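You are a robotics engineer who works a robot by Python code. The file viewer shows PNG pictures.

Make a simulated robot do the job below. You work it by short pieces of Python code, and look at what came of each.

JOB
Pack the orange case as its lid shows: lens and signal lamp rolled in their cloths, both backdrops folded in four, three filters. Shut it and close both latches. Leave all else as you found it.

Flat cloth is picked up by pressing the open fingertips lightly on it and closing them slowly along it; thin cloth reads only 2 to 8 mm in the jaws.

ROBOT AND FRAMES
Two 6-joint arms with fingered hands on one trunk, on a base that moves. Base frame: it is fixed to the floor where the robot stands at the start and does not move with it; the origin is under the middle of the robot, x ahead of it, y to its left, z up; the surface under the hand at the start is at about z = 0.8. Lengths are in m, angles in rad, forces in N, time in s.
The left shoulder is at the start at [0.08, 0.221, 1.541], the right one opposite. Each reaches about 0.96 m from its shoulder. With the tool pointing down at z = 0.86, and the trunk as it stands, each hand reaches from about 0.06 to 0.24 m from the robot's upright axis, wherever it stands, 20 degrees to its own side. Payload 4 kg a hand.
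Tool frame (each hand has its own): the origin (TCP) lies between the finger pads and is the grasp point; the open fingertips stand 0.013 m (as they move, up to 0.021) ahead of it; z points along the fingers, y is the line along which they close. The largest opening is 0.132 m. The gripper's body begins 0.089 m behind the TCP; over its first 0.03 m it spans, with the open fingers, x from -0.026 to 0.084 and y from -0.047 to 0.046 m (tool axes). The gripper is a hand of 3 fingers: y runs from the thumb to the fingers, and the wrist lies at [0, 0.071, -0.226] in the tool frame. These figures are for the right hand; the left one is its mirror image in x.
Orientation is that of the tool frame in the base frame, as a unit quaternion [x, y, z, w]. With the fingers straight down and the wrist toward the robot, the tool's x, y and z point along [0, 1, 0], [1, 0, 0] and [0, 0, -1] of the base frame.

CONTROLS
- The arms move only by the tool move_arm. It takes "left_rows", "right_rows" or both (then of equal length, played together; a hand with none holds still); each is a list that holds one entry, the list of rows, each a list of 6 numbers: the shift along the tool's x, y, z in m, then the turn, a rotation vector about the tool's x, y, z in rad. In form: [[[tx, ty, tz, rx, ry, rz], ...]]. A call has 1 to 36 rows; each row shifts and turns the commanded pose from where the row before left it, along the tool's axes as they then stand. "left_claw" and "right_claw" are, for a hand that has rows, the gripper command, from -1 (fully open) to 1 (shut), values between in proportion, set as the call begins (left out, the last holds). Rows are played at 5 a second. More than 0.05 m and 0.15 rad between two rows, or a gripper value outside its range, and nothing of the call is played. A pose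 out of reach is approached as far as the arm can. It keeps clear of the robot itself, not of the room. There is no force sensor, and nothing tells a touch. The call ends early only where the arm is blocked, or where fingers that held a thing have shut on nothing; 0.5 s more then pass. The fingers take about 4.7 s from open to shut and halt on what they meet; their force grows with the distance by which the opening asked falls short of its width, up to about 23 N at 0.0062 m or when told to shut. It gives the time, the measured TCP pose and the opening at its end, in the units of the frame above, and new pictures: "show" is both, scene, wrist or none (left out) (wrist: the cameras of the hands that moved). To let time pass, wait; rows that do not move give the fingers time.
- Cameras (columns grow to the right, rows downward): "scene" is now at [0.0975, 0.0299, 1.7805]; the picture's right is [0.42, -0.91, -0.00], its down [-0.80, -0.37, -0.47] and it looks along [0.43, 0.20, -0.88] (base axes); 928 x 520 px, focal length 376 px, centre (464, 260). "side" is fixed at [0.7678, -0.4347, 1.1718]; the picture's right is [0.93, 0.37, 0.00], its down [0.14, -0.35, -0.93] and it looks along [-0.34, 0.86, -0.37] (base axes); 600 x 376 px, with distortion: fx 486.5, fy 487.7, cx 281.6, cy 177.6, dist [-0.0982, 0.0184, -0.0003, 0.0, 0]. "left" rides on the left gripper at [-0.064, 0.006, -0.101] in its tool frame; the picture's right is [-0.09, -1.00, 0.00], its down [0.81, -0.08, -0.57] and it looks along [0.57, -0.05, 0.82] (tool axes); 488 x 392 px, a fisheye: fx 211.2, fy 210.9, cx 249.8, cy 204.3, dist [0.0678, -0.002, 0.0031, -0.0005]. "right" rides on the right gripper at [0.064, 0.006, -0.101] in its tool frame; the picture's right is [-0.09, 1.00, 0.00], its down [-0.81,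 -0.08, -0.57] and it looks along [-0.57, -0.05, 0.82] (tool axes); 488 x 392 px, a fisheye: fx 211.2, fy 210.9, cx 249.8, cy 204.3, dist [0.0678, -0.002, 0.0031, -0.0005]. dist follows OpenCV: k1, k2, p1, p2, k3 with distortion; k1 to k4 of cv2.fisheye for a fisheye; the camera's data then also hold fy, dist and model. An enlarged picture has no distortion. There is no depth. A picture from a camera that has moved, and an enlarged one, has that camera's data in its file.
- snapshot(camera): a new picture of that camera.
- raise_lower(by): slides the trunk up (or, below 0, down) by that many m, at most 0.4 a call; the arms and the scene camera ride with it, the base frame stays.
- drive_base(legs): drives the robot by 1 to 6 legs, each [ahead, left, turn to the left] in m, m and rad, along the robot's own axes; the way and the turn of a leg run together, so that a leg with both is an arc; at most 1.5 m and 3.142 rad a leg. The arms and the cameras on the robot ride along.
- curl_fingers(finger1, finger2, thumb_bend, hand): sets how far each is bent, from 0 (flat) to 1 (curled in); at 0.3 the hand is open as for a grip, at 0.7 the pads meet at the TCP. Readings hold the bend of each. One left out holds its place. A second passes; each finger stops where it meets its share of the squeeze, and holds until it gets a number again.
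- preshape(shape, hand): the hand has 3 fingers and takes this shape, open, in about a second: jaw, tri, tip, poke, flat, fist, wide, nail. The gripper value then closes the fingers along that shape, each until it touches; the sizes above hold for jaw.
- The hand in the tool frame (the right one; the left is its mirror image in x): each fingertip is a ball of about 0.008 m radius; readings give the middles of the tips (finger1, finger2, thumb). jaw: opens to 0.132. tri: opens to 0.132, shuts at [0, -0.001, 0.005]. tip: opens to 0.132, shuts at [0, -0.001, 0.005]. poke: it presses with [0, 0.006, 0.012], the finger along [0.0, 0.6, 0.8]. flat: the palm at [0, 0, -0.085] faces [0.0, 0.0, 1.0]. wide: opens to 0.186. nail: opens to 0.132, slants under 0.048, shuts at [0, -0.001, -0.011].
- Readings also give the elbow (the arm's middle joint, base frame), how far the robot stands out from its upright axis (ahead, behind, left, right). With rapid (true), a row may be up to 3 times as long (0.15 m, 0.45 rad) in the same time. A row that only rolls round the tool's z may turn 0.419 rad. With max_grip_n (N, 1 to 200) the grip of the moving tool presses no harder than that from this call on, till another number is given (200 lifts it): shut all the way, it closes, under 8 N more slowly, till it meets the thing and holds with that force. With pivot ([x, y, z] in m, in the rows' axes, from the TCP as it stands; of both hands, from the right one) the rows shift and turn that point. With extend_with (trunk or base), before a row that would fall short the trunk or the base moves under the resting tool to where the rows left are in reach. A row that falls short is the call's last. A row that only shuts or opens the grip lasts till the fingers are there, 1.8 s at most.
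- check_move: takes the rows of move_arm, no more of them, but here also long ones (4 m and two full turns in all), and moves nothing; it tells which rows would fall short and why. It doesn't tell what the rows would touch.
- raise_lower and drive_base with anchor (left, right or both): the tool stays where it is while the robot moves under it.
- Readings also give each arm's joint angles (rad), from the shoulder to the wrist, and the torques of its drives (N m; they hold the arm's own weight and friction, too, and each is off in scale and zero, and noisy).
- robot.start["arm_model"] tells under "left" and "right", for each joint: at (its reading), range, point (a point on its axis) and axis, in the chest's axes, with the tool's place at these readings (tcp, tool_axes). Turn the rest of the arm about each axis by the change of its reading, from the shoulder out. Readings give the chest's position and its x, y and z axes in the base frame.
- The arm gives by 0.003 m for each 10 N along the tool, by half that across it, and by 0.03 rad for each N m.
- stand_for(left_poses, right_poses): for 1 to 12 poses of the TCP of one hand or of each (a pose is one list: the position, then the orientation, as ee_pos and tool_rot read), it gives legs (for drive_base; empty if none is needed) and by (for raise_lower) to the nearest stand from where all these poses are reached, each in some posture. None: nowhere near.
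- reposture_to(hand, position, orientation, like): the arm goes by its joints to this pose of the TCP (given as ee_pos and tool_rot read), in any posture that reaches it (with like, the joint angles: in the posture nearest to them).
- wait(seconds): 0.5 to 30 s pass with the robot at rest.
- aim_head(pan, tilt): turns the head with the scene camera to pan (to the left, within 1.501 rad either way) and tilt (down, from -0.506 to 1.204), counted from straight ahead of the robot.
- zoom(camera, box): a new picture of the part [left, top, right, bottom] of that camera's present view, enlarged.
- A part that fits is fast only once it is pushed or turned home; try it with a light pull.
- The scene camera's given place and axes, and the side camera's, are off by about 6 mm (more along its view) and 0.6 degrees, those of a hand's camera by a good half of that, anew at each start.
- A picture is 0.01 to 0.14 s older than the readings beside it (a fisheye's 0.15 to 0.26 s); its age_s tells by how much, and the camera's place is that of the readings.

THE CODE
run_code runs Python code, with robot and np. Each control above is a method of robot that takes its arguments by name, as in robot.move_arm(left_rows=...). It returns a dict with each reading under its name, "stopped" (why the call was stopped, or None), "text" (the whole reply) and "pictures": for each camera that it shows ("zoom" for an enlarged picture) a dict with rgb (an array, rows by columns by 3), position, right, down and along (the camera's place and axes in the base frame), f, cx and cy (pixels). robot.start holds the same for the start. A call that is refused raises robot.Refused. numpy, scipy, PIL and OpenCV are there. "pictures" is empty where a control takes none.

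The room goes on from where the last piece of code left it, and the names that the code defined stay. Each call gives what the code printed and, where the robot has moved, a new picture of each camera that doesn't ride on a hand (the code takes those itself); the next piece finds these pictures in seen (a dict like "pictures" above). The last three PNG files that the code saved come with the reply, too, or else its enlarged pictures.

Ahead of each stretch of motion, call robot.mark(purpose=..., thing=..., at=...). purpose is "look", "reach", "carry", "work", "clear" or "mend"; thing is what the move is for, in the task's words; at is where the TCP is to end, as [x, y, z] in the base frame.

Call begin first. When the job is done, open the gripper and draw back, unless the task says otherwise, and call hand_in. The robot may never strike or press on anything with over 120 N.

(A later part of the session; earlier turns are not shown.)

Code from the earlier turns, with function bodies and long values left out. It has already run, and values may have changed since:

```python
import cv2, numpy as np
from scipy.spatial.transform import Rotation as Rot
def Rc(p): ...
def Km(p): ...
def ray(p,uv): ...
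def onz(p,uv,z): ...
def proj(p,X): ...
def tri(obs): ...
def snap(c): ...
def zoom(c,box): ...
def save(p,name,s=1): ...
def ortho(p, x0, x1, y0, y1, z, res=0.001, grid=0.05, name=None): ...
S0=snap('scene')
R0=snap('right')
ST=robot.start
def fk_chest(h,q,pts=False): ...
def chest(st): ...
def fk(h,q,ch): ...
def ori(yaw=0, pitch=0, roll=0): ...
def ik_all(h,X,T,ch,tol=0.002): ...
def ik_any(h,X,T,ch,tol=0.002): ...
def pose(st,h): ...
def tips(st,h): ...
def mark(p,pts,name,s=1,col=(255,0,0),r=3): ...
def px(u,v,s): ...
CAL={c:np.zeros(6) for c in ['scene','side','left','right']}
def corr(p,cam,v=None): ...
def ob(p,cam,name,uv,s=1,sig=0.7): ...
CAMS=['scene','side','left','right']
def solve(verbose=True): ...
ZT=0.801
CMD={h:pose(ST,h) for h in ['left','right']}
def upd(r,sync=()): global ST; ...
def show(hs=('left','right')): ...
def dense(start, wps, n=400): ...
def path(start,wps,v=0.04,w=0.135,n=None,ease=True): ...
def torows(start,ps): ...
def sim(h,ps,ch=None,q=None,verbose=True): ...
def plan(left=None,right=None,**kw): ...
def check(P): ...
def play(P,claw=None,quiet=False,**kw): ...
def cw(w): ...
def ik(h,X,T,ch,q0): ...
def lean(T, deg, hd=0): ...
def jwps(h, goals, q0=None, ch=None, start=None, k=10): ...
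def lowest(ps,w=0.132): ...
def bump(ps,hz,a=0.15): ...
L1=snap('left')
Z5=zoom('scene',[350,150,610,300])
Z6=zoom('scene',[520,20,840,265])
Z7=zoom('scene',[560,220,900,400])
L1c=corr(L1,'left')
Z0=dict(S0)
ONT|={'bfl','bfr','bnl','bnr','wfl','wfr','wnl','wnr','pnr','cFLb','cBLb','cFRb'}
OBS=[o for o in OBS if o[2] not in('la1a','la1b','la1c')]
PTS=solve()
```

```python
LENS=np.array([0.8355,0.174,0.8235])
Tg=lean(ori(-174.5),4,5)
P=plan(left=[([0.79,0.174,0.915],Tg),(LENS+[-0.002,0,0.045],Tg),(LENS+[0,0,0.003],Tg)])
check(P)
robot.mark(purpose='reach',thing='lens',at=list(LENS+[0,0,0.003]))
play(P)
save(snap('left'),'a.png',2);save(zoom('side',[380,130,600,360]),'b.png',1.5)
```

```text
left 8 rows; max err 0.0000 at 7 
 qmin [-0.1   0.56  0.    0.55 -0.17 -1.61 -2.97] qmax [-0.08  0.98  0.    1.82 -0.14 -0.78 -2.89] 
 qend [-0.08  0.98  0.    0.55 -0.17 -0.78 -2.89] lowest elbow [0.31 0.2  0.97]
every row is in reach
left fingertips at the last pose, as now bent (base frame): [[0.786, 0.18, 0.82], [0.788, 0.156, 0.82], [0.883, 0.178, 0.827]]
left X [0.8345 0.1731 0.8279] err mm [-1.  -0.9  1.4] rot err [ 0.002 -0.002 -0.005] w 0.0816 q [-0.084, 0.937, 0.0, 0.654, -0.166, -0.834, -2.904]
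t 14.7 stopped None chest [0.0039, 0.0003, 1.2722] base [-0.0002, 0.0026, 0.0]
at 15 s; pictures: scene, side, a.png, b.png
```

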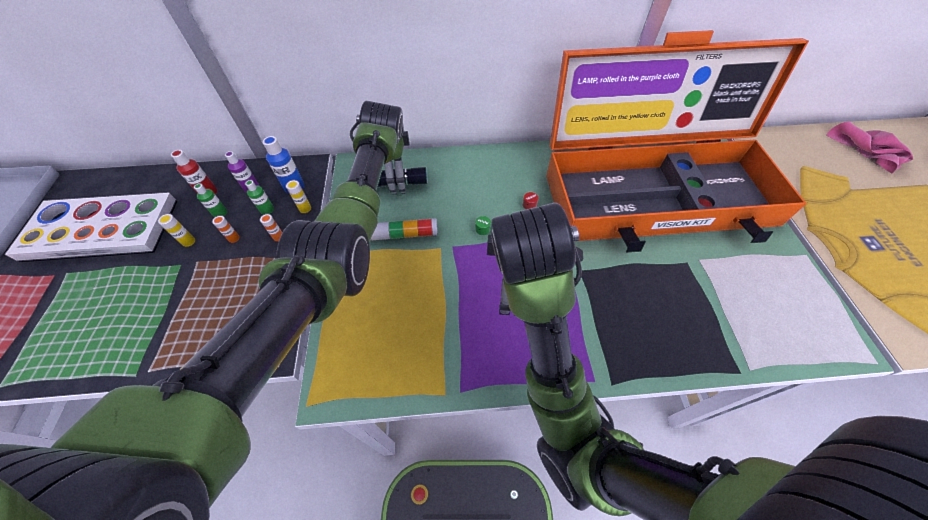

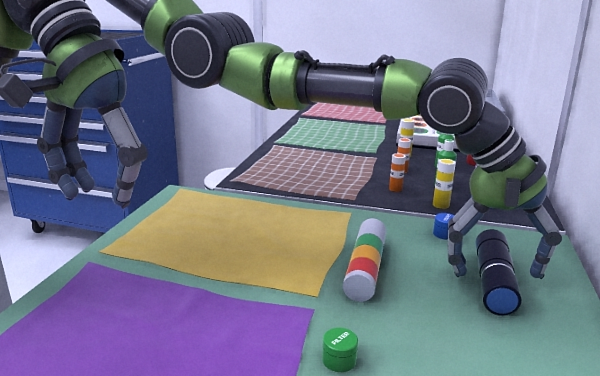

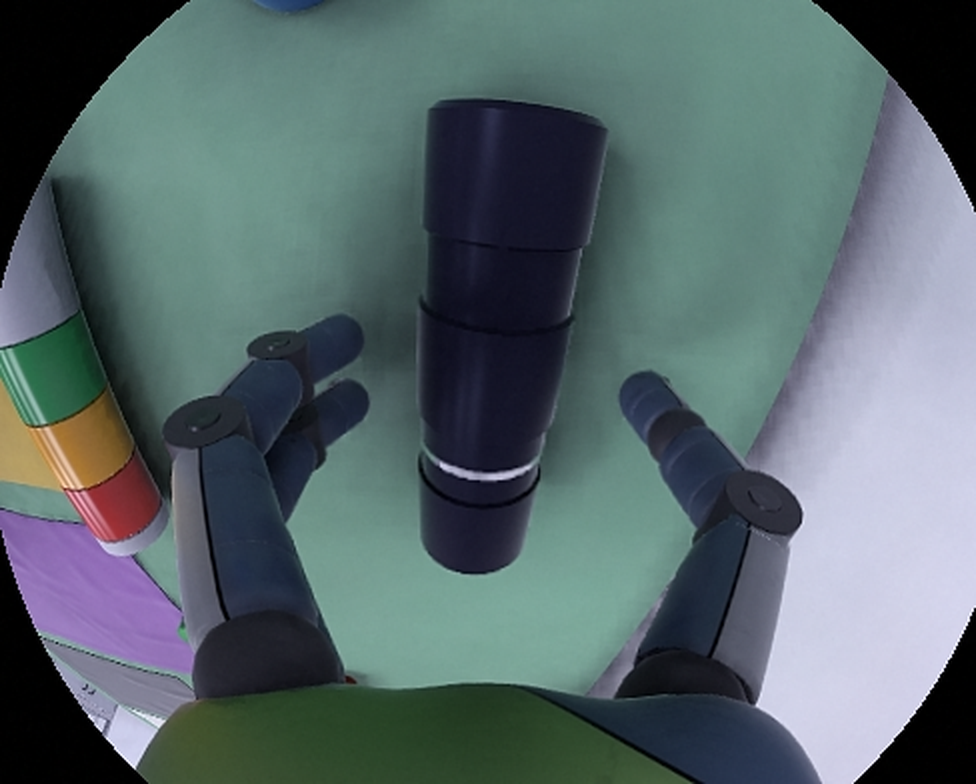

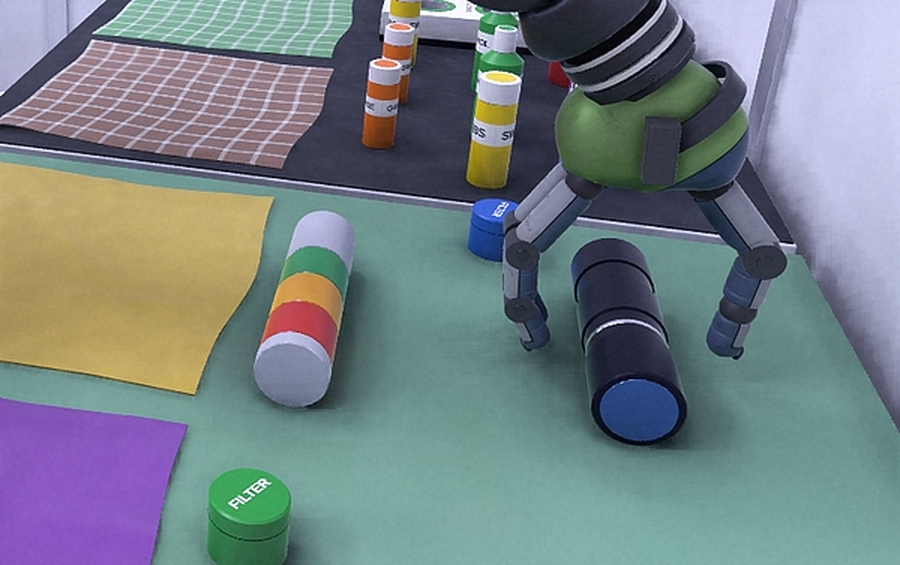

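```python
def hold(h,n,d=(0,0,0),k=None):
    X,T=CMD[h];k=k or n
    return [(X+np.array(d)*min(1,(i+1)/k),T) for i in range(n)]
play({'left':hold('left',8,(0,0,-0.003),3)},claw=1,max_grip_n=12)
print(ST['left_fingertips'],ST['left_bend'])
LP=np.array([0.42,0.171,0.8235+0.002])
Tp=lean(ori(-176.5),4,3.5)
X0=CMD['left'][0]
P=plan(left=[(X0+[-0.005,0,0.04],Tg),([0.72,0.173,0.895],Tg),([0.52,0.172,0.885],Tp),(LP+[0.004,0,0.025],Tp),(LP+[0,0,0.001],Tp)])
check(P)
```

```text
left X [0.8339 0.1728 0.824 ] err mm [-1.6 -1.2  0.5] rot err [ 0.002  0.001 -0.005] w 0.04 q [-0.086, 0.937, 0.0, 0.644, -0.168, -0.826, -2.901]
t 17.3 stopped None chest [0.0041, 0.0003, 1.2722] base [-0.0002, 0.0026, 0.0]
[[-0.0119, 0.0276, 0.005], [0.0116, 0.0284, 0.0056], [0.0002, -0.0284, 0.0042]] [0.58, 0.58, 0.58]
left 14 rows; max err 0.0000 at 5 
 qmin [-0.21 -0.23  0.    0.65 -0.19 -1.55 -2.99] qmax [-0.08  0.96  0.    2.39 -0.14 -0.85 -2.91] 
 qend [-0.21 -0.23  0.    2.36 -0.19 -1.38 -2.91] lowest elbow [0.08 0.22 0.9 ]
every row is in reach
left fingertips at the last pose, as now bent (base frame): [[0.39, 0.181, 0.82], [0.391, 0.157, 0.82], [0.447, 0.172, 0.825]]
at 17 s; pictures: scene, side
```

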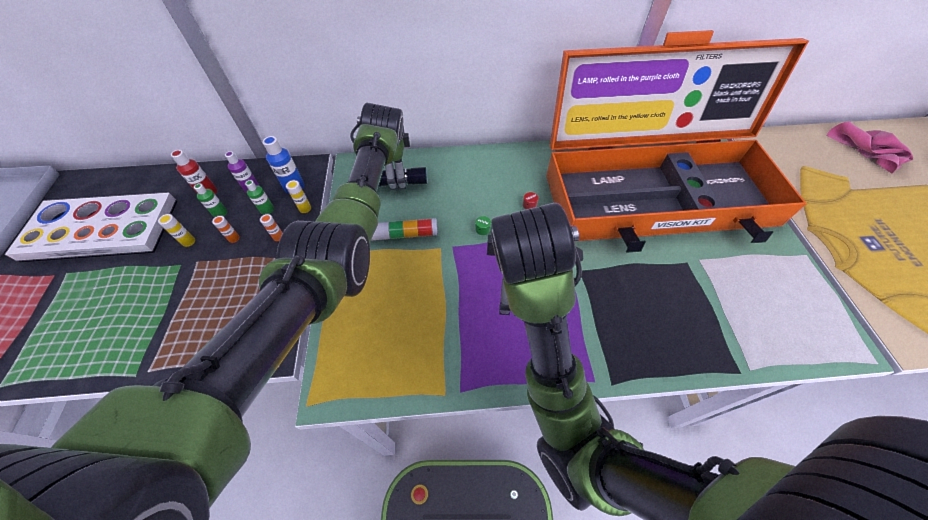

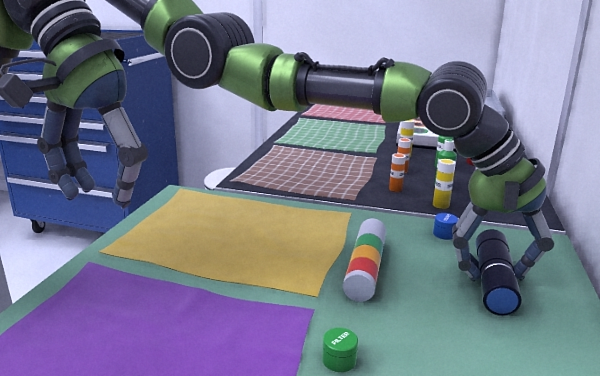

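```python
LP=np.array([0.42,0.171,0.8245])
P=plan(left=[(X0+[-0.005,0,0.04],Tg),([0.72,0.173,0.895],Tg),([0.52,0.172,0.885],Tp),(LP+[0.004,0,0.025],Tp),(LP,Tp)],v=0.035)
robot.mark(purpose='carry',thing='lens',at=list(LP))
play(P)
print(ST['left_joint torques'])
save(snap('left'),'a.png',2);save(zoom('side',[80,130,380,320]),'b.png',1.5)
```

```text
left X [0.4183 0.17   0.8256] err mm [-1.7 -1.   1.1] rot err [-0.001  0.003 -0.002] w 0.04 q [-0.22, -0.243, 0.0, 2.368, -0.195, -1.381, -2.901]
t 21.5 stopped None chest [0.0021, 0.0005, 1.2722] base [-0.0002, 0.0026, 0.0]
[-0.18, 4.44, 0.57, 5.44, -0.47, 0.67, -0.03]
at 21 s; pictures: scene, side, a.png, b.png
```

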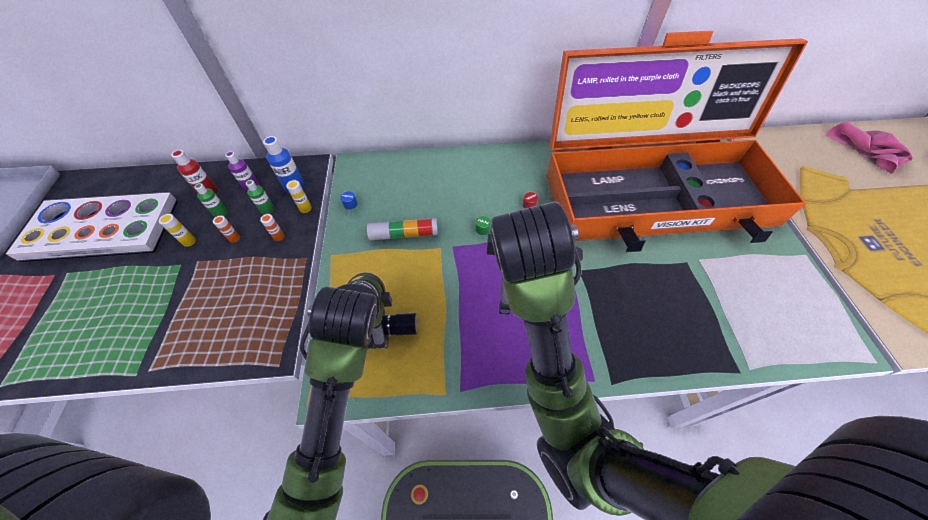

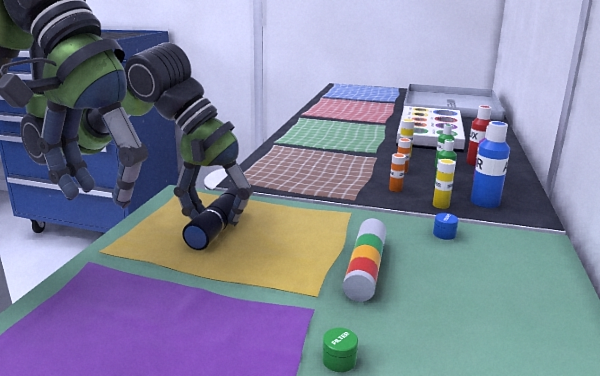

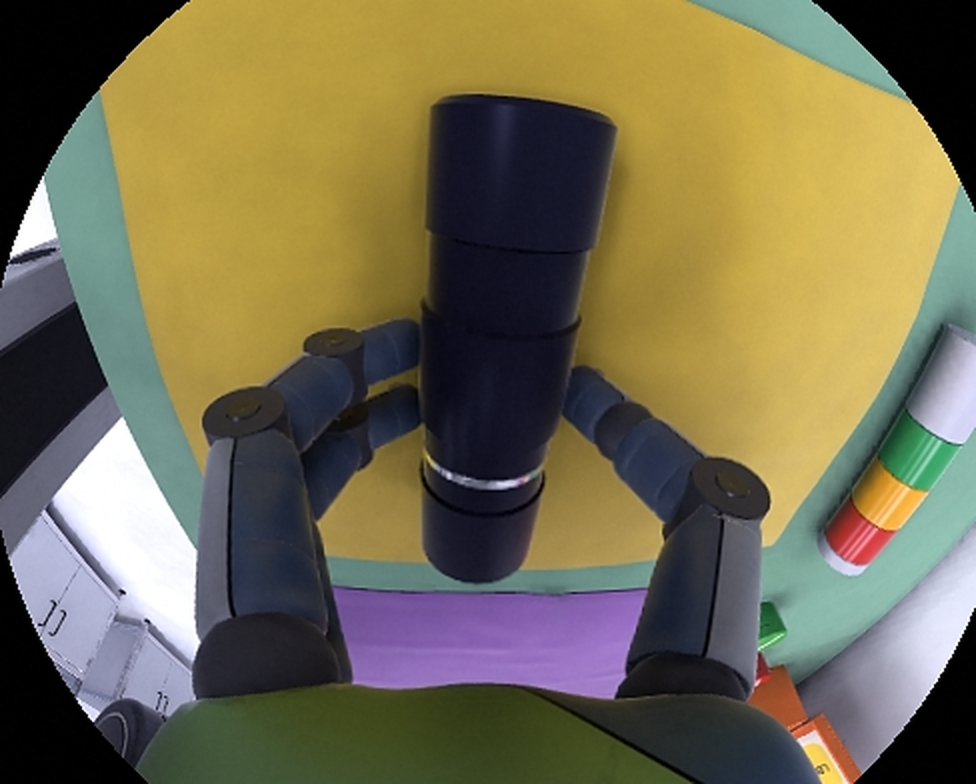

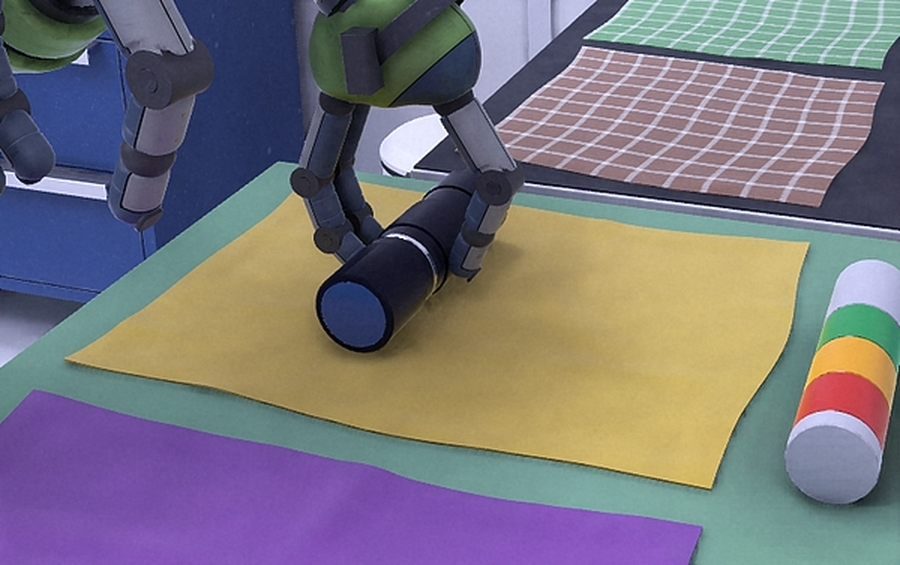

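```python
Z8=corr(zoom('scene',[280,230,480,420]),'scene')
ortho(Z8,0.24,0.66,0.0,0.34,0.802,0.0005,name='a.png')
def chest_at(bx,by,hd,dz):
    C=Rot.from_euler('z',hd,degrees=True).as_matrix();return (np.array([bx,by,1.541+dz])+C@[0.003,-0.002,0],C)
HD=3.5
def uv2(o,u,v,z,hd=None):
    a=np.radians(HD if hd is None else hd);return np.array([o[0]+u*np.cos(a)-v*np.sin(a),o[1]+u*np.sin(a)+v*np.cos(a),z])
O=np.array([0.4185,0.170])
for bx in [-0.05,-0.1]:
  for dz in [-0.27,-0.18]:
    ch=chest_at(bx,0.143,3.5,dz);print(bx,dz)
    for nm,X,T,q0 in [('pinch',uv2(O,-0.10,0.085,0.814),ori(183.5),[-0.3,-0.2,0,2.2,-0.3,-1.4,-2.7]),('mid',uv2(O,-0.02,0.085,0.885),lean(ori(183.5),-25,3.5),[-0.3,0,0,2.0,-0.3,-1.7,-2.7]),('end',uv2(O,0.04,0.085,0.845),lean(ori(183.5),-45,3.5),[-0.3,0,0,2.0,-0.3,-1.7,-2.7]),
        ('roll0',uv2(O,0.0,0,0.892),lean(ori(3.5),90,3.5),[-0.6,-0.5,0,2.0,0.6,-1.0,0]),('roll1',uv2(O,0.28,0,0.892),lean(ori(3.5),90,3.5),[-0.6,0,0,2.0,0.6,-1.0,0])]:
        q,e=ik('left',X,T,ch,q0);print('  ',nm,round(e,4),q.round(2),fk('left',q,ch)[2][3].round(2))
```

```text
-0.05 -0.27
   pinch 0.0 [-0.55 -0.25  0.    2.35 -0.34 -1.49 -2.67] [-0.03  0.39  0.9 ]
   mid 0.0073 [-0.32  0.27  0.    2.01 -0.09 -2.01 -2.87] [0.15 0.33 0.92]
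   end 0.0031 [-0.24  0.53  0.    1.39  0.03 -2.01 -2.89] [0.23 0.32 0.97]
   roll0 0.0 [-0.93 -0.27  0.    2.13 -0.68 -1.31  0.91] [-0.03  0.41  0.9 ]
   roll1 0.0 [-0.46  0.32  0.    1.46 -0.41 -1.01  0.54] [0.16 0.31 0.93]
-0.05 -0.18
   pinch 0.0 [-0.55 -0.32  0.    2.14 -0.36 -1.22 -2.57] [-0.06  0.4   0.99]
   mid 0.0 [-0.32  0.17  0.    1.87 -0.08 -1.79 -2.85] [0.11 0.34 1.  ]
   end 0.0 [-0.24  0.5   0.    1.19  0.02 -1.78 -2.89] [0.22 0.33 1.05]
   roll0 0.0 [-0.93 -0.28  0.    1.88 -0.75 -1.11  1.1 ] [-0.03  0.42  0.99]
   roll1 0.0 [-0.46  0.33  0.    1.19 -0.51 -0.77  0.69] [0.16 0.3  1.02]
-0.1 -0.27
   pinch 0.0 [-0.47 -0.13  0.    2.24 -0.3  -1.48 -2.74] [-0.04  0.37  0.89]
   mid 0.0 [-0.29  0.39  0.    1.83 -0.08 -1.98 -2.89] [0.14 0.32 0.94]
   end 0.0 [-0.23  0.68  0.    1.14  0.02 -1.91 -2.91] [0.23 0.32 1.  ]
   roll0 0.0 [-0.8  -0.18  0.    2.05 -0.62 -1.25  0.81] [-0.06  0.38  0.9 ]
   roll1 0.0 [-0.42  0.45  0.    1.26 -0.4  -0.93  0.53] [0.15 0.3  0.95]
-0.1 -0.18
   pinch 0.0 [-0.47 -0.2   0.    2.03 -0.32 -1.21 -2.65] [-0.07  0.38  0.99]
   mid 0.0 [-0.3   0.29  0.    1.7  -0.07 -1.74 -2.87] [0.11 0.33 1.01]
   end 0.0 [-0.23  0.68  0.    0.89  0.02 -1.65 -2.91] [0.23 0.32 1.09]
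   roll0 0.0 [-0.8  -0.19  0.    1.8  -0.69 -1.04  0.98] [-0.06  0.39  0.99]
   roll1 0.0 [-0.42  0.49  0.    0.94 -0.53 -0.67  0.71] [0.16 0.29 1.05]
at 21 s; pictures: a.png
```

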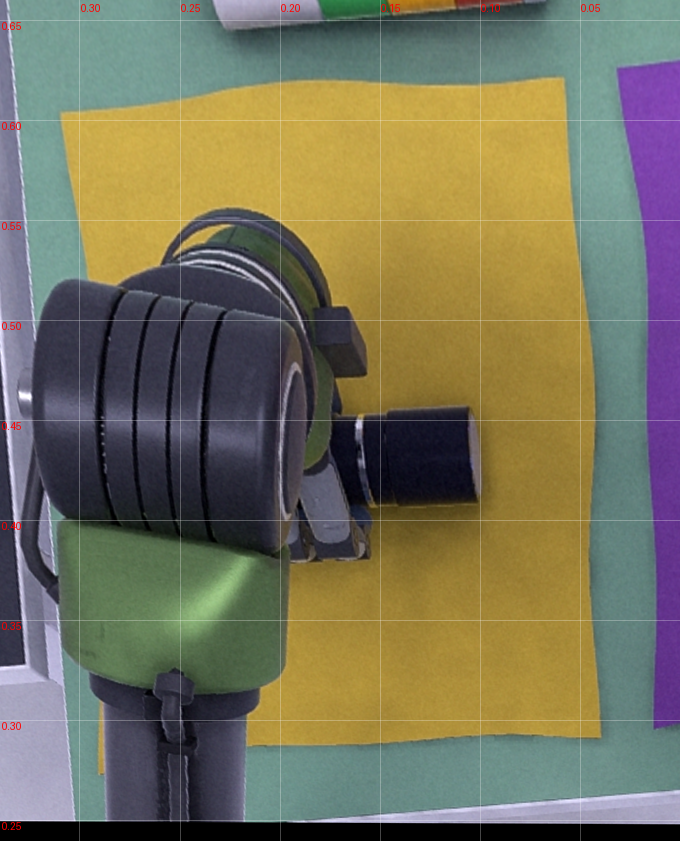

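```python
robot.mark(purpose='clear',thing='lens',at=[0.415,0.13,0.885])
X0,T0=CMD['left']
ps=hold('left',4,(0,0,-0.001),1)
ps+=path(ps[-1],[(X0+[0,0,0.04],T0),([0.415,0.13,0.885],ori(-179))])
play({'left':ps},claw=cw(0.062))
robot.mark(purpose='reach',thing='yellow cloth',at=[0.315,0.25,0.815])
r=upd(robot.raise_lower(by=0.07))
r=upd(robot.drive_base(legs=[[-0.075,0.142,np.radians(3.5)]]),sync=('left','right'));show()
print(r['text'][:300])
save(snap('left'),'a.png',2);save(snap('right'),'b.png',2)
```

```text
left X [0.4129 0.1292 0.8864] err mm [-2.1 -0.8  1.4] rot err [ 0.004  0.001 -0.006] w 0.0616 q [-0.344, -0.073, 0.0, 2.438, -0.232, -1.696, -2.896]
t 23.5 stopped None chest [0.002, 0.0002, 1.2722] base [-0.0002, 0.0026, 0.0]
left X [0.3237 0.2951 0.9562] err mm [0. 0. 0.] rot err [0. 0. 0.] w 0.0616 q [-0.344, -0.072, 0.0, 2.44, -0.229, -1.7, -2.896]
right X [0.3422 0.0907 1.0402] err mm [0. 0. 0.] rot err [0. 0. 0.] w 0.0448 q [-0.518, 0.201, 0.0, 2.456, -0.422, -2.009, -2.843]
t 26.9 stopped None chest [-0.0785, 0.1411, 1.3407] base [-0.0784, 0.1388, 0.066]
t: 26.9
left_ee_pos: [0.3237, 0.2951, 0.9562]
left_tool_rot: [0.733, -0.68, 0.0, 0.0]
left_width: 0.0616
left_shape: jaw
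left_bend: [0.52, 0.52, 0.51]
left_fingertips: [[-0.0128, 0.0398, 0.0055], [0.0121, 0.0395, 0.0045], [-0.0001, -0.0399, 0.0036]]
left_joint angles: [-0.344, -0.072, 0.0, 2.44, -0.
at 27 s; pictures: scene, side, a.png, b.png
```

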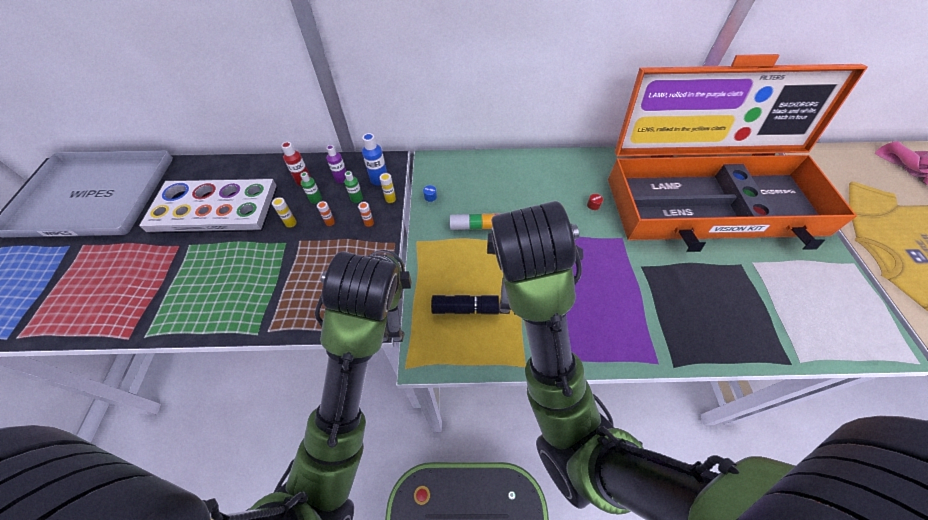

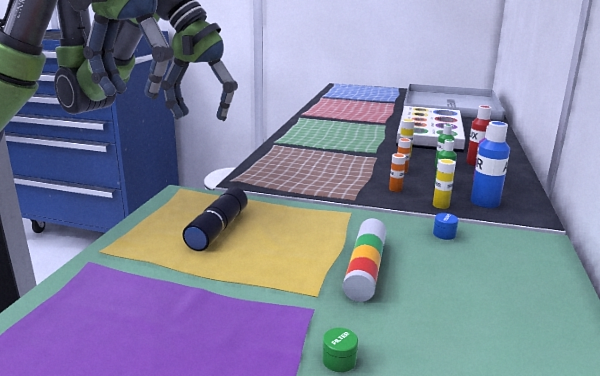

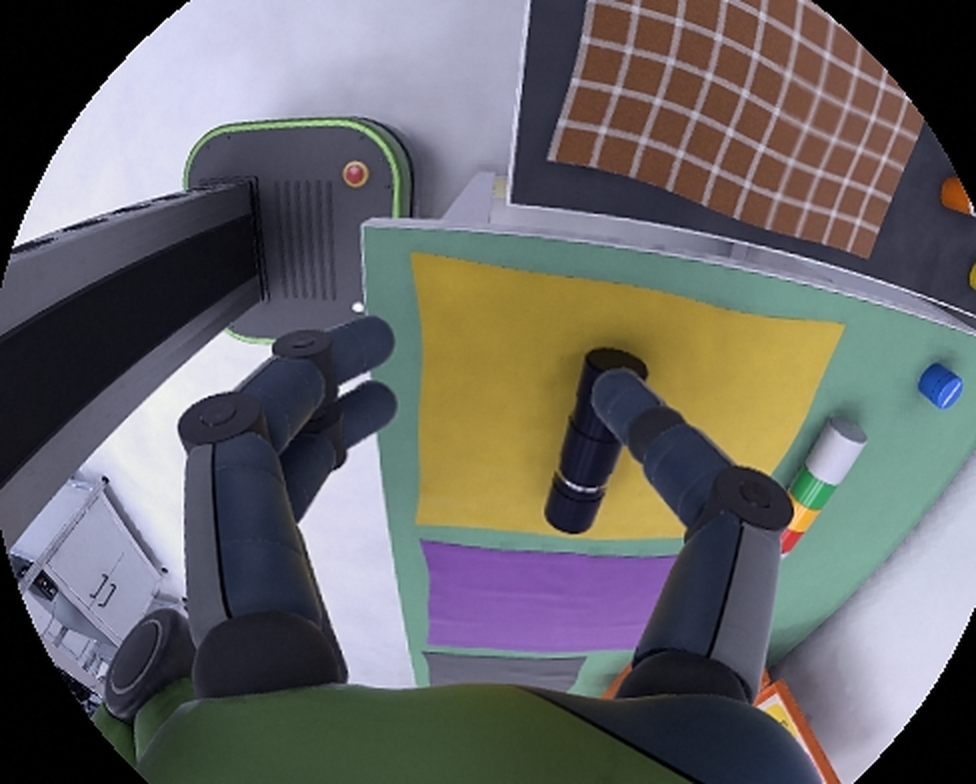

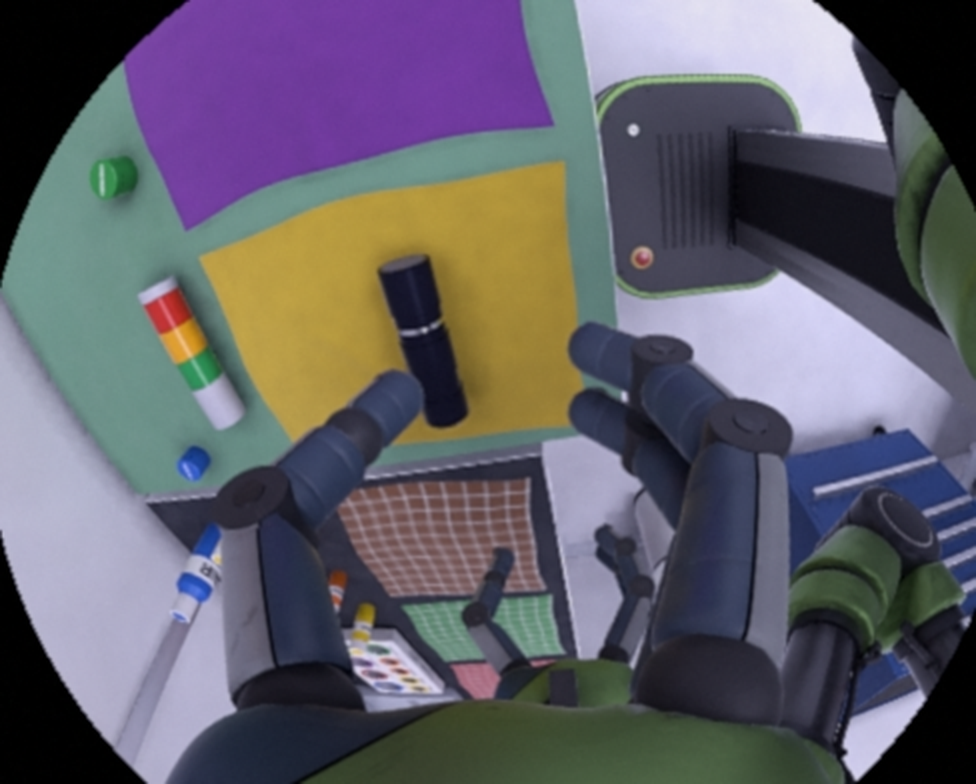

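```python
L2=corr(snap('left'),'left');R2=corr(snap('right'),'right');S2=corr(snap('scene'),'scene')
for p,d in [(L2,dict(ynl=(411,252),yfl=(845,324),ynr=(416,524),pnl=(420,540))),(R2,dict(ynr=(565,162),yfr=(199,257),pnl=(553,126),pfl=(187,231)))]:
    for n,uv in d.items(): print(n,(onz(p,px(*uv,2),0.8022)-PTS[n])*1000)
ortho(L2,0.24,0.50,0.0,0.34,0.8022,0.0005,name='a.png');ortho(corr(zoom('scene',[390,230,590,390]),'scene'),0.24,0.50,0.0,0.34,0.8022,0.0005,name='b.png');
```

```text
ynl [-1.2257  1.1553  0.3569]
yfl [-1.6435  0.5669  0.0676]
ynr [-1.4158 -2.5182 -0.3253]
pnl [-1.6695 -0.4379  0.5256]
ynr [-5.8714  1.3402 -0.3253]
yfr [-4.9297  0.2361 -0.0326]
pnl [-4.2745  0.4719  0.5256]
pfl [-6.3452  0.7152 -0.3117]
at 27 s; pictures: a.png, b.png
```

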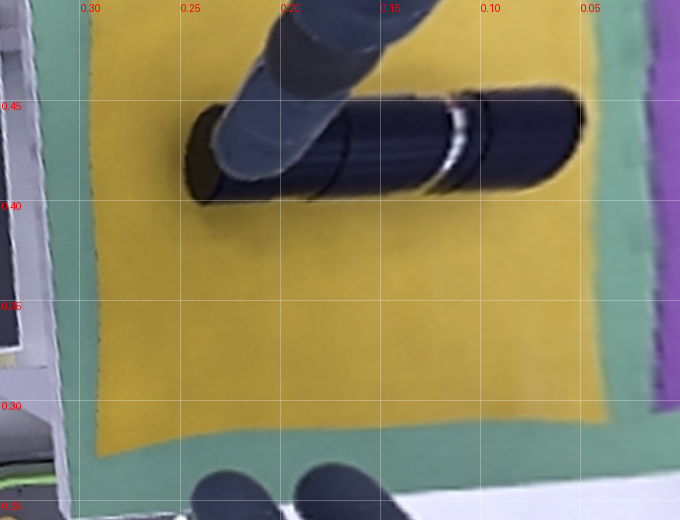

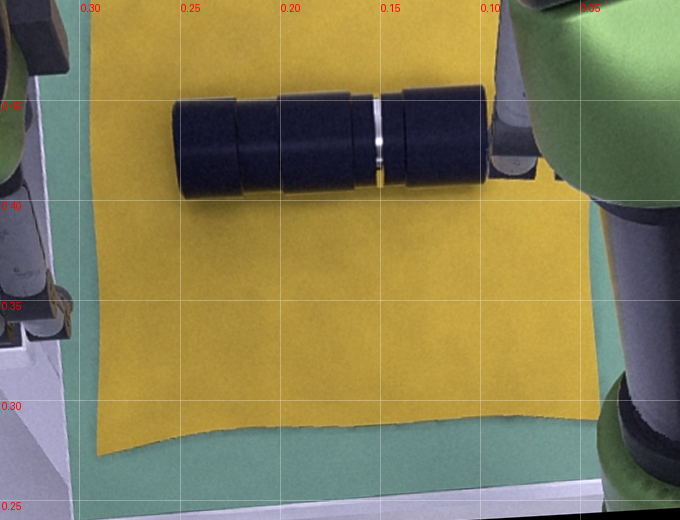

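```python
for n,uv in dict(ynl=(411,252),yfl=(845,324),ynr=(416,524),pnl=(420,540)).items(): ob(snap('left') if n=='ynl' else OBS[-1][0],'left',n,uv,2,0.7)
for n,uv in dict(ynr=(565,162),yfr=(199,257),pnl=(553,126),pfl=(187,231)).items(): ob(snap('right') if n=='ynr' else OBS[-1][0],'right',n,uv,2,0.7)
PTS=solve(False);print(CAL, PTS['ynl'],PTS['ynr'])
TD=ori(183.5)
PL=np.array([0.3195,0.247,0.8175]);PR=np.array([0.330,0.087,0.8175])
P=plan(left=[(PL+[0,0.004,0.04],TD),(PL,TD)],right=[(PR+[0,0,0.05],TD),(PR,TD)],v=0.035)
check(P)
play(P,claw=cw(0.045))
for h in P: print(ST[h+'_joint torques'],tips(ST,h)[:,2],ST[h+'_bend'])
```

```text
{'scene': array([-0.002 ,  0.0009,  0.0076, -0.0009, -0.0028,  0.0075]), 'side': array([-0.0029,  0.0002,  0.0001, -0.0031,  0.0059, -0.0006]), 'left': array([ 0.0025,  0.0008, -0.0068,  0.0034, -0.0012,  0.0015]), 'right': array([ 0.0033, -0.0017, -0.0061, -0.0008, -0.007 , -0.0026])} [0.2721 0.2913 0.8013] [0.2889 0.0394 0.8028]
left 8 rows; max err 0.0000 at 1 
 qmin [-0.49 -0.22  0.    2.12 -0.32 -1.67 -2.88] qmax [-0.36 -0.08  0.    2.41 -0.23 -1.28 -2.66] 
 qend [-0.49 -0.22  0.    2.12 -0.32 -1.28 -2.66] lowest elbow [-0.02  0.37  0.96]
right 8 rows; max err 0.0000 at 5 
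 qmin [-0.51 -0.21  0.    2.11 -0.4  -1.95 -2.82] qmax [-0.5   0.16  0.    2.43 -0.32 -1.29 -2.64] 
 qend [-0.5  -0.21  0.    2.11 -0.33 -1.29 -2.64] lowest elbow [ 0.   -0.08  0.96]
every row is in reach
left fingertips at the last pose, as now bent (base frame): [[0.28, 0.256, 0.812], [0.282, 0.232, 0.812], [0.36, 0.249, 0.813]]
right fingertips at the last pose, as now bent (base frame): [[0.302, 0.072, 0.812], [0.3, 0.096, 0.812], [0.362, 0.088, 0.813]]
left X [0.3206 0.2459 0.8172] err mm [ 1.1 -1.1 -0.3] rot err [ 0.003  0.    -0.002] w 0.044 q [-0.503, -0.222, 0.0, 2.128, -0.332, -1.286, -2.651]
right X [0.3305 0.0857 0.8167] err mm [ 0.5 -1.3 -0.8] rot err [-0.002  0.004 -0.002] w 0.0448 q [-0.511, -0.216, 0.0, 2.122, -0.337, -1.293, -2.639]
t 29.1 stopped None chest [-0.0782, 0.1392, 1.3407] base [-0.0783, 0.1387, 0.066]
[0.4, 3.65, -0.87, 5.68, -0.43, 0.4, 0.08] [0.8112 0.8119 0.8125] [0.56, 0.56, 0.57]
[-0.67, 4.5, 0.48, 6.16, -0.46, 0.45, -0.11] [0.8114 0.8123 0.8128] [0.56, 0.56, 0.57]
at 29 s; pictures: scene, side
```

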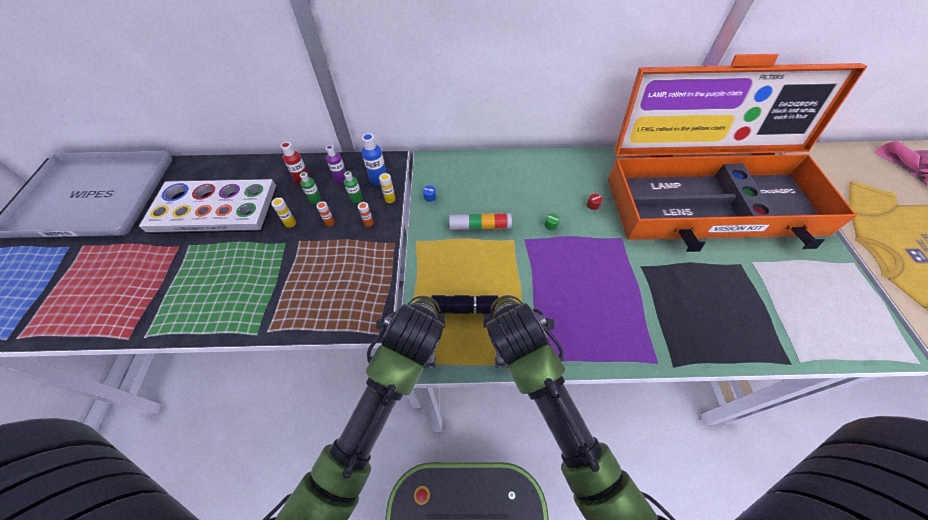

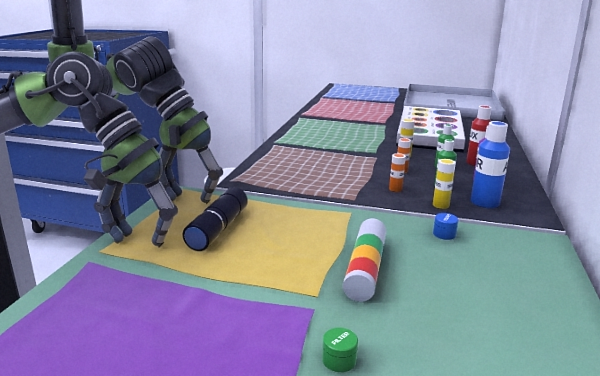

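```python
play({h:hold(h,2,(0,0,-0.0035)) for h in ['left','right']})
for h in P: print(ST[h+'_joint torques'],tips(ST,h)[:,2],ST[h+'_bend'])
save(snap('left'),'a.png',2);save(snap('right'),'b.png',2);save(zoom('side',[70,150,270,275]),'c.png',1.5)
```

```text
left X [0.3204 0.2459 0.8152] err mm [ 0.9 -1.1  1.2] rot err [ 0.004 -0.001 -0.002] w 0.044 q [-0.503, -0.223, 0.0, 2.122, -0.332, -1.279, -2.649]
right X [0.3305 0.0859 0.815 ] err mm [ 0.5 -1.1  1. ] rot err [-0.001  0.001 -0.002] w 0.0448 q [-0.511, -0.218, 0.0, 2.117, -0.337, -1.286, -2.635]
t 29.7 stopped None chest [-0.0786, 0.1391, 1.3409] base [-0.0783, 0.1387, 0.066]
[0.27, 3.75, 0.05, 4.36, -0.17, 0.47, 0.07] [0.8107 0.8098 0.8105] [0.56, 0.57, 0.57]
[-0.25, 3.5, 0.44, 4.47, -0.13, 0.29, -0.07] [0.8096 0.8105 0.8112] [0.56, 0.56, 0.57]
at 30 s; pictures: scene, side, a.png, b.png, c.png
```

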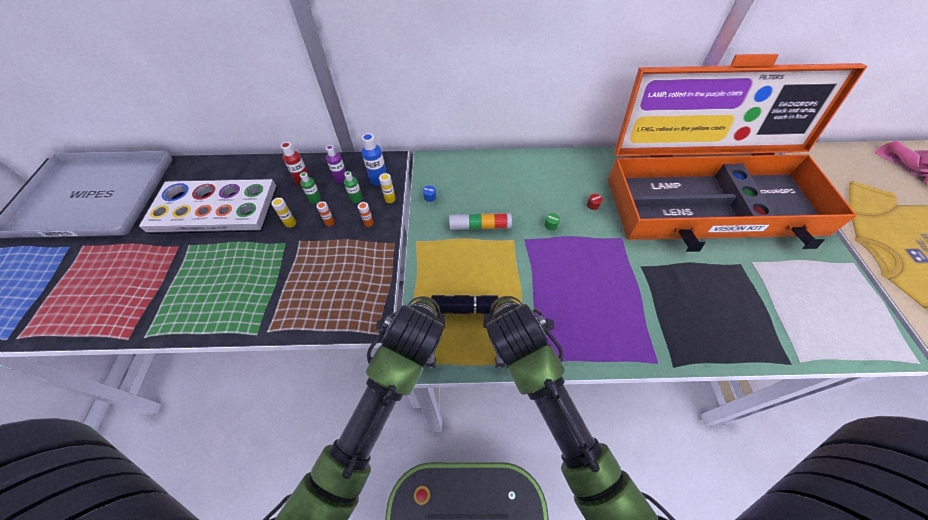

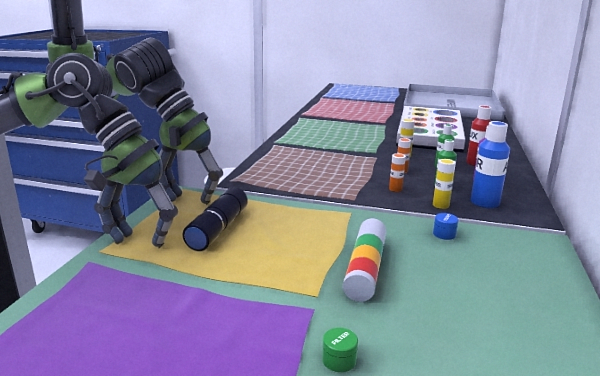

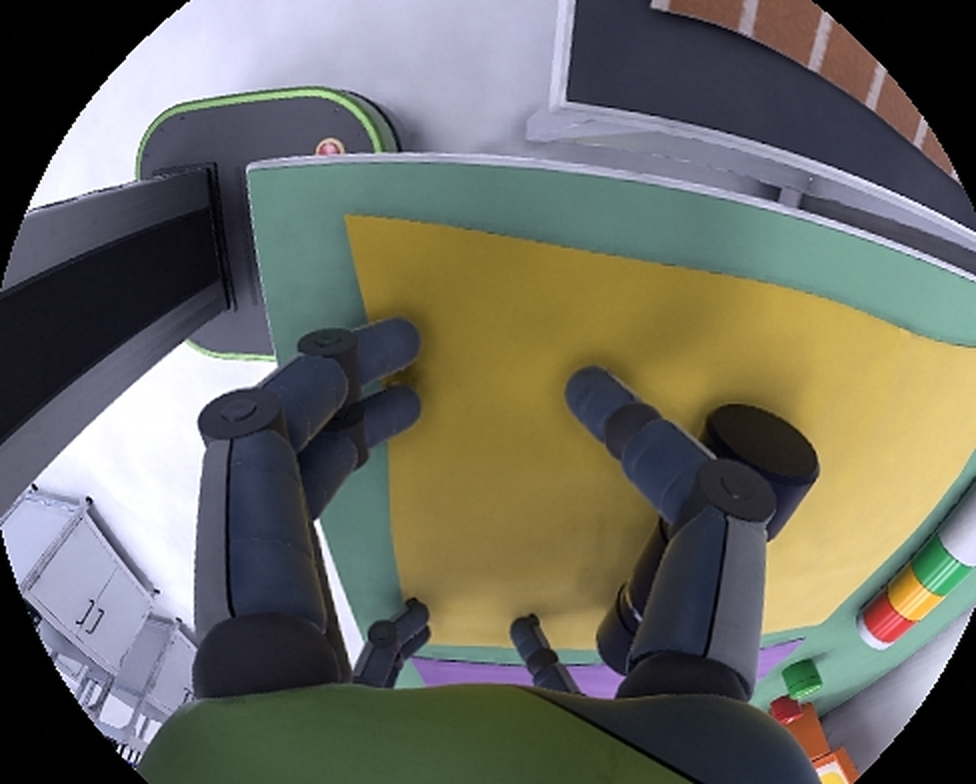

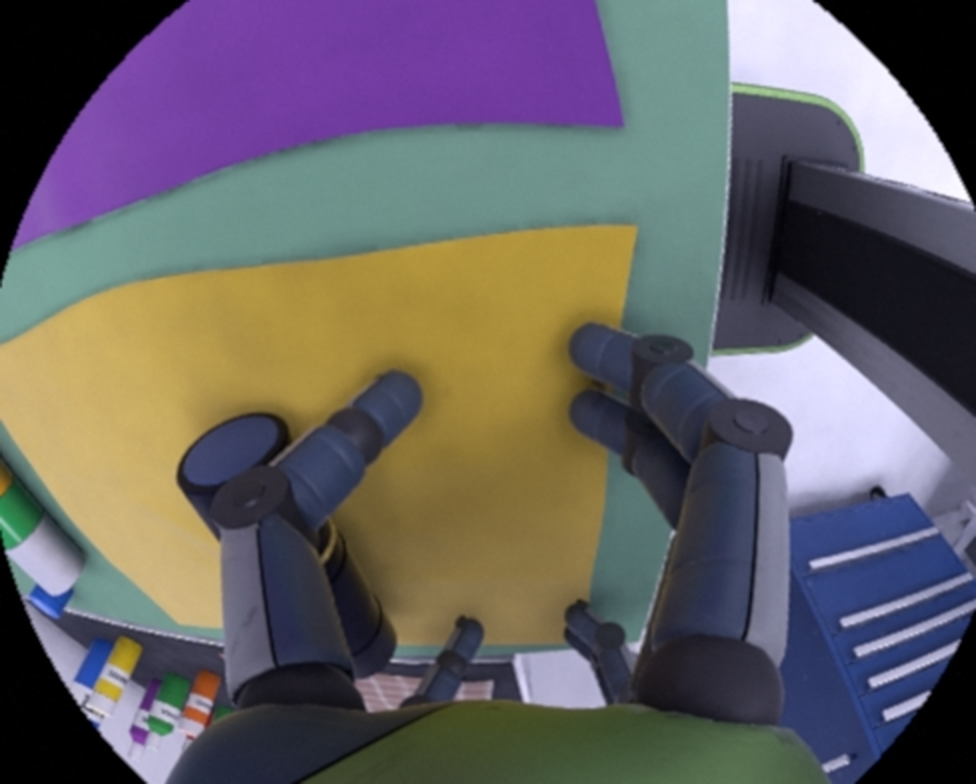

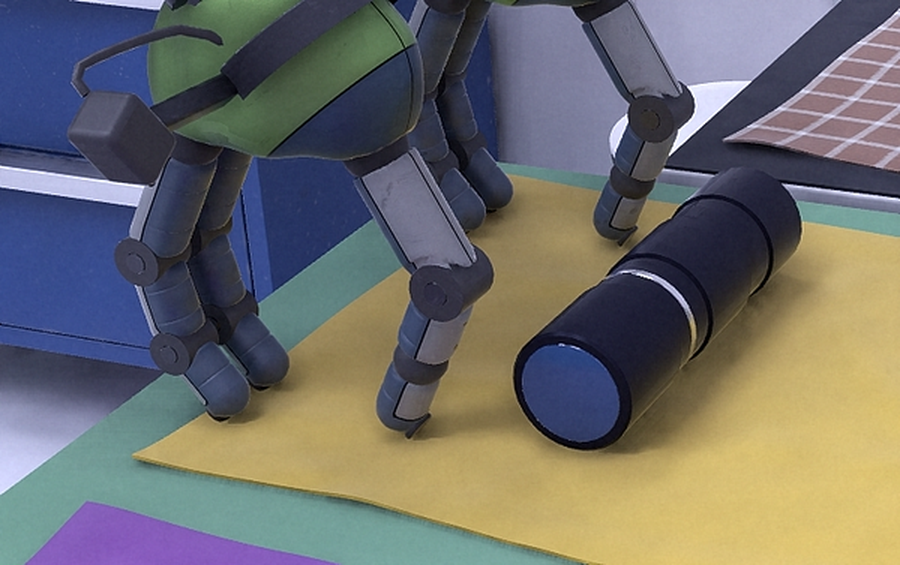

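```python
U=np.array([np.cos(np.radians(3.5)),np.sin(np.radians(3.5)),0])
robot.mark(purpose='work',thing='yellow cloth',at=list(PL+U*0.02))
play({h:hold(h,11,U*0.019+[0,0,-0.0005],8) for h in ['left','right']},claw=1,max_grip_n=15)
for h in P: print(ST[h+'_joint torques'],ST[h+'_fingertips'],ST[h+'_bend'])
save(snap('left'),'a.png',2);save(snap('right'),'b.png',2);save(zoom('side',[70,150,270,275]),'c.png',1.5)
```

```text
left X [0.3393 0.2464 0.8152] err mm [ 0.8 -1.8  1.7] rot err [ 0.003 -0.003 -0.002] w 0.0 q [-0.475, -0.176, 0.0, 2.08, -0.314, -1.272, -2.677]
right X [0.3489 0.0875 0.8155] err mm [-0.1 -0.7  2. ] rot err [-0.003 -0.    -0.002] w 0.0 q [-0.482, -0.173, 0.0, 2.077, -0.319, -1.281, -2.665]
t 32.4 stopped None chest [-0.0794, 0.139, 1.3407] base [-0.0784, 0.1387, 0.066]
[0.35, 2.88, 0.14, 3.37, -0.63, 0.12, 0.03] [[-0.0124, 0.0052, 0.0053], [0.012, 0.0063, 0.0047], [-0.0003, -0.0065, 0.0045]] [0.71, 0.71, 0.7]
[0.54, 3.67, 0.4, 3.64, -0.45, 0.26, -0.28] [[0.0124, 0.0067, 0.0051], [-0.0115, 0.0071, 0.0063], [0.0003, -0.0087, 0.0035]] [0.7, 0.7, 0.7]
at 32 s; pictures: scene, side, a.png, b.png, c.png
```

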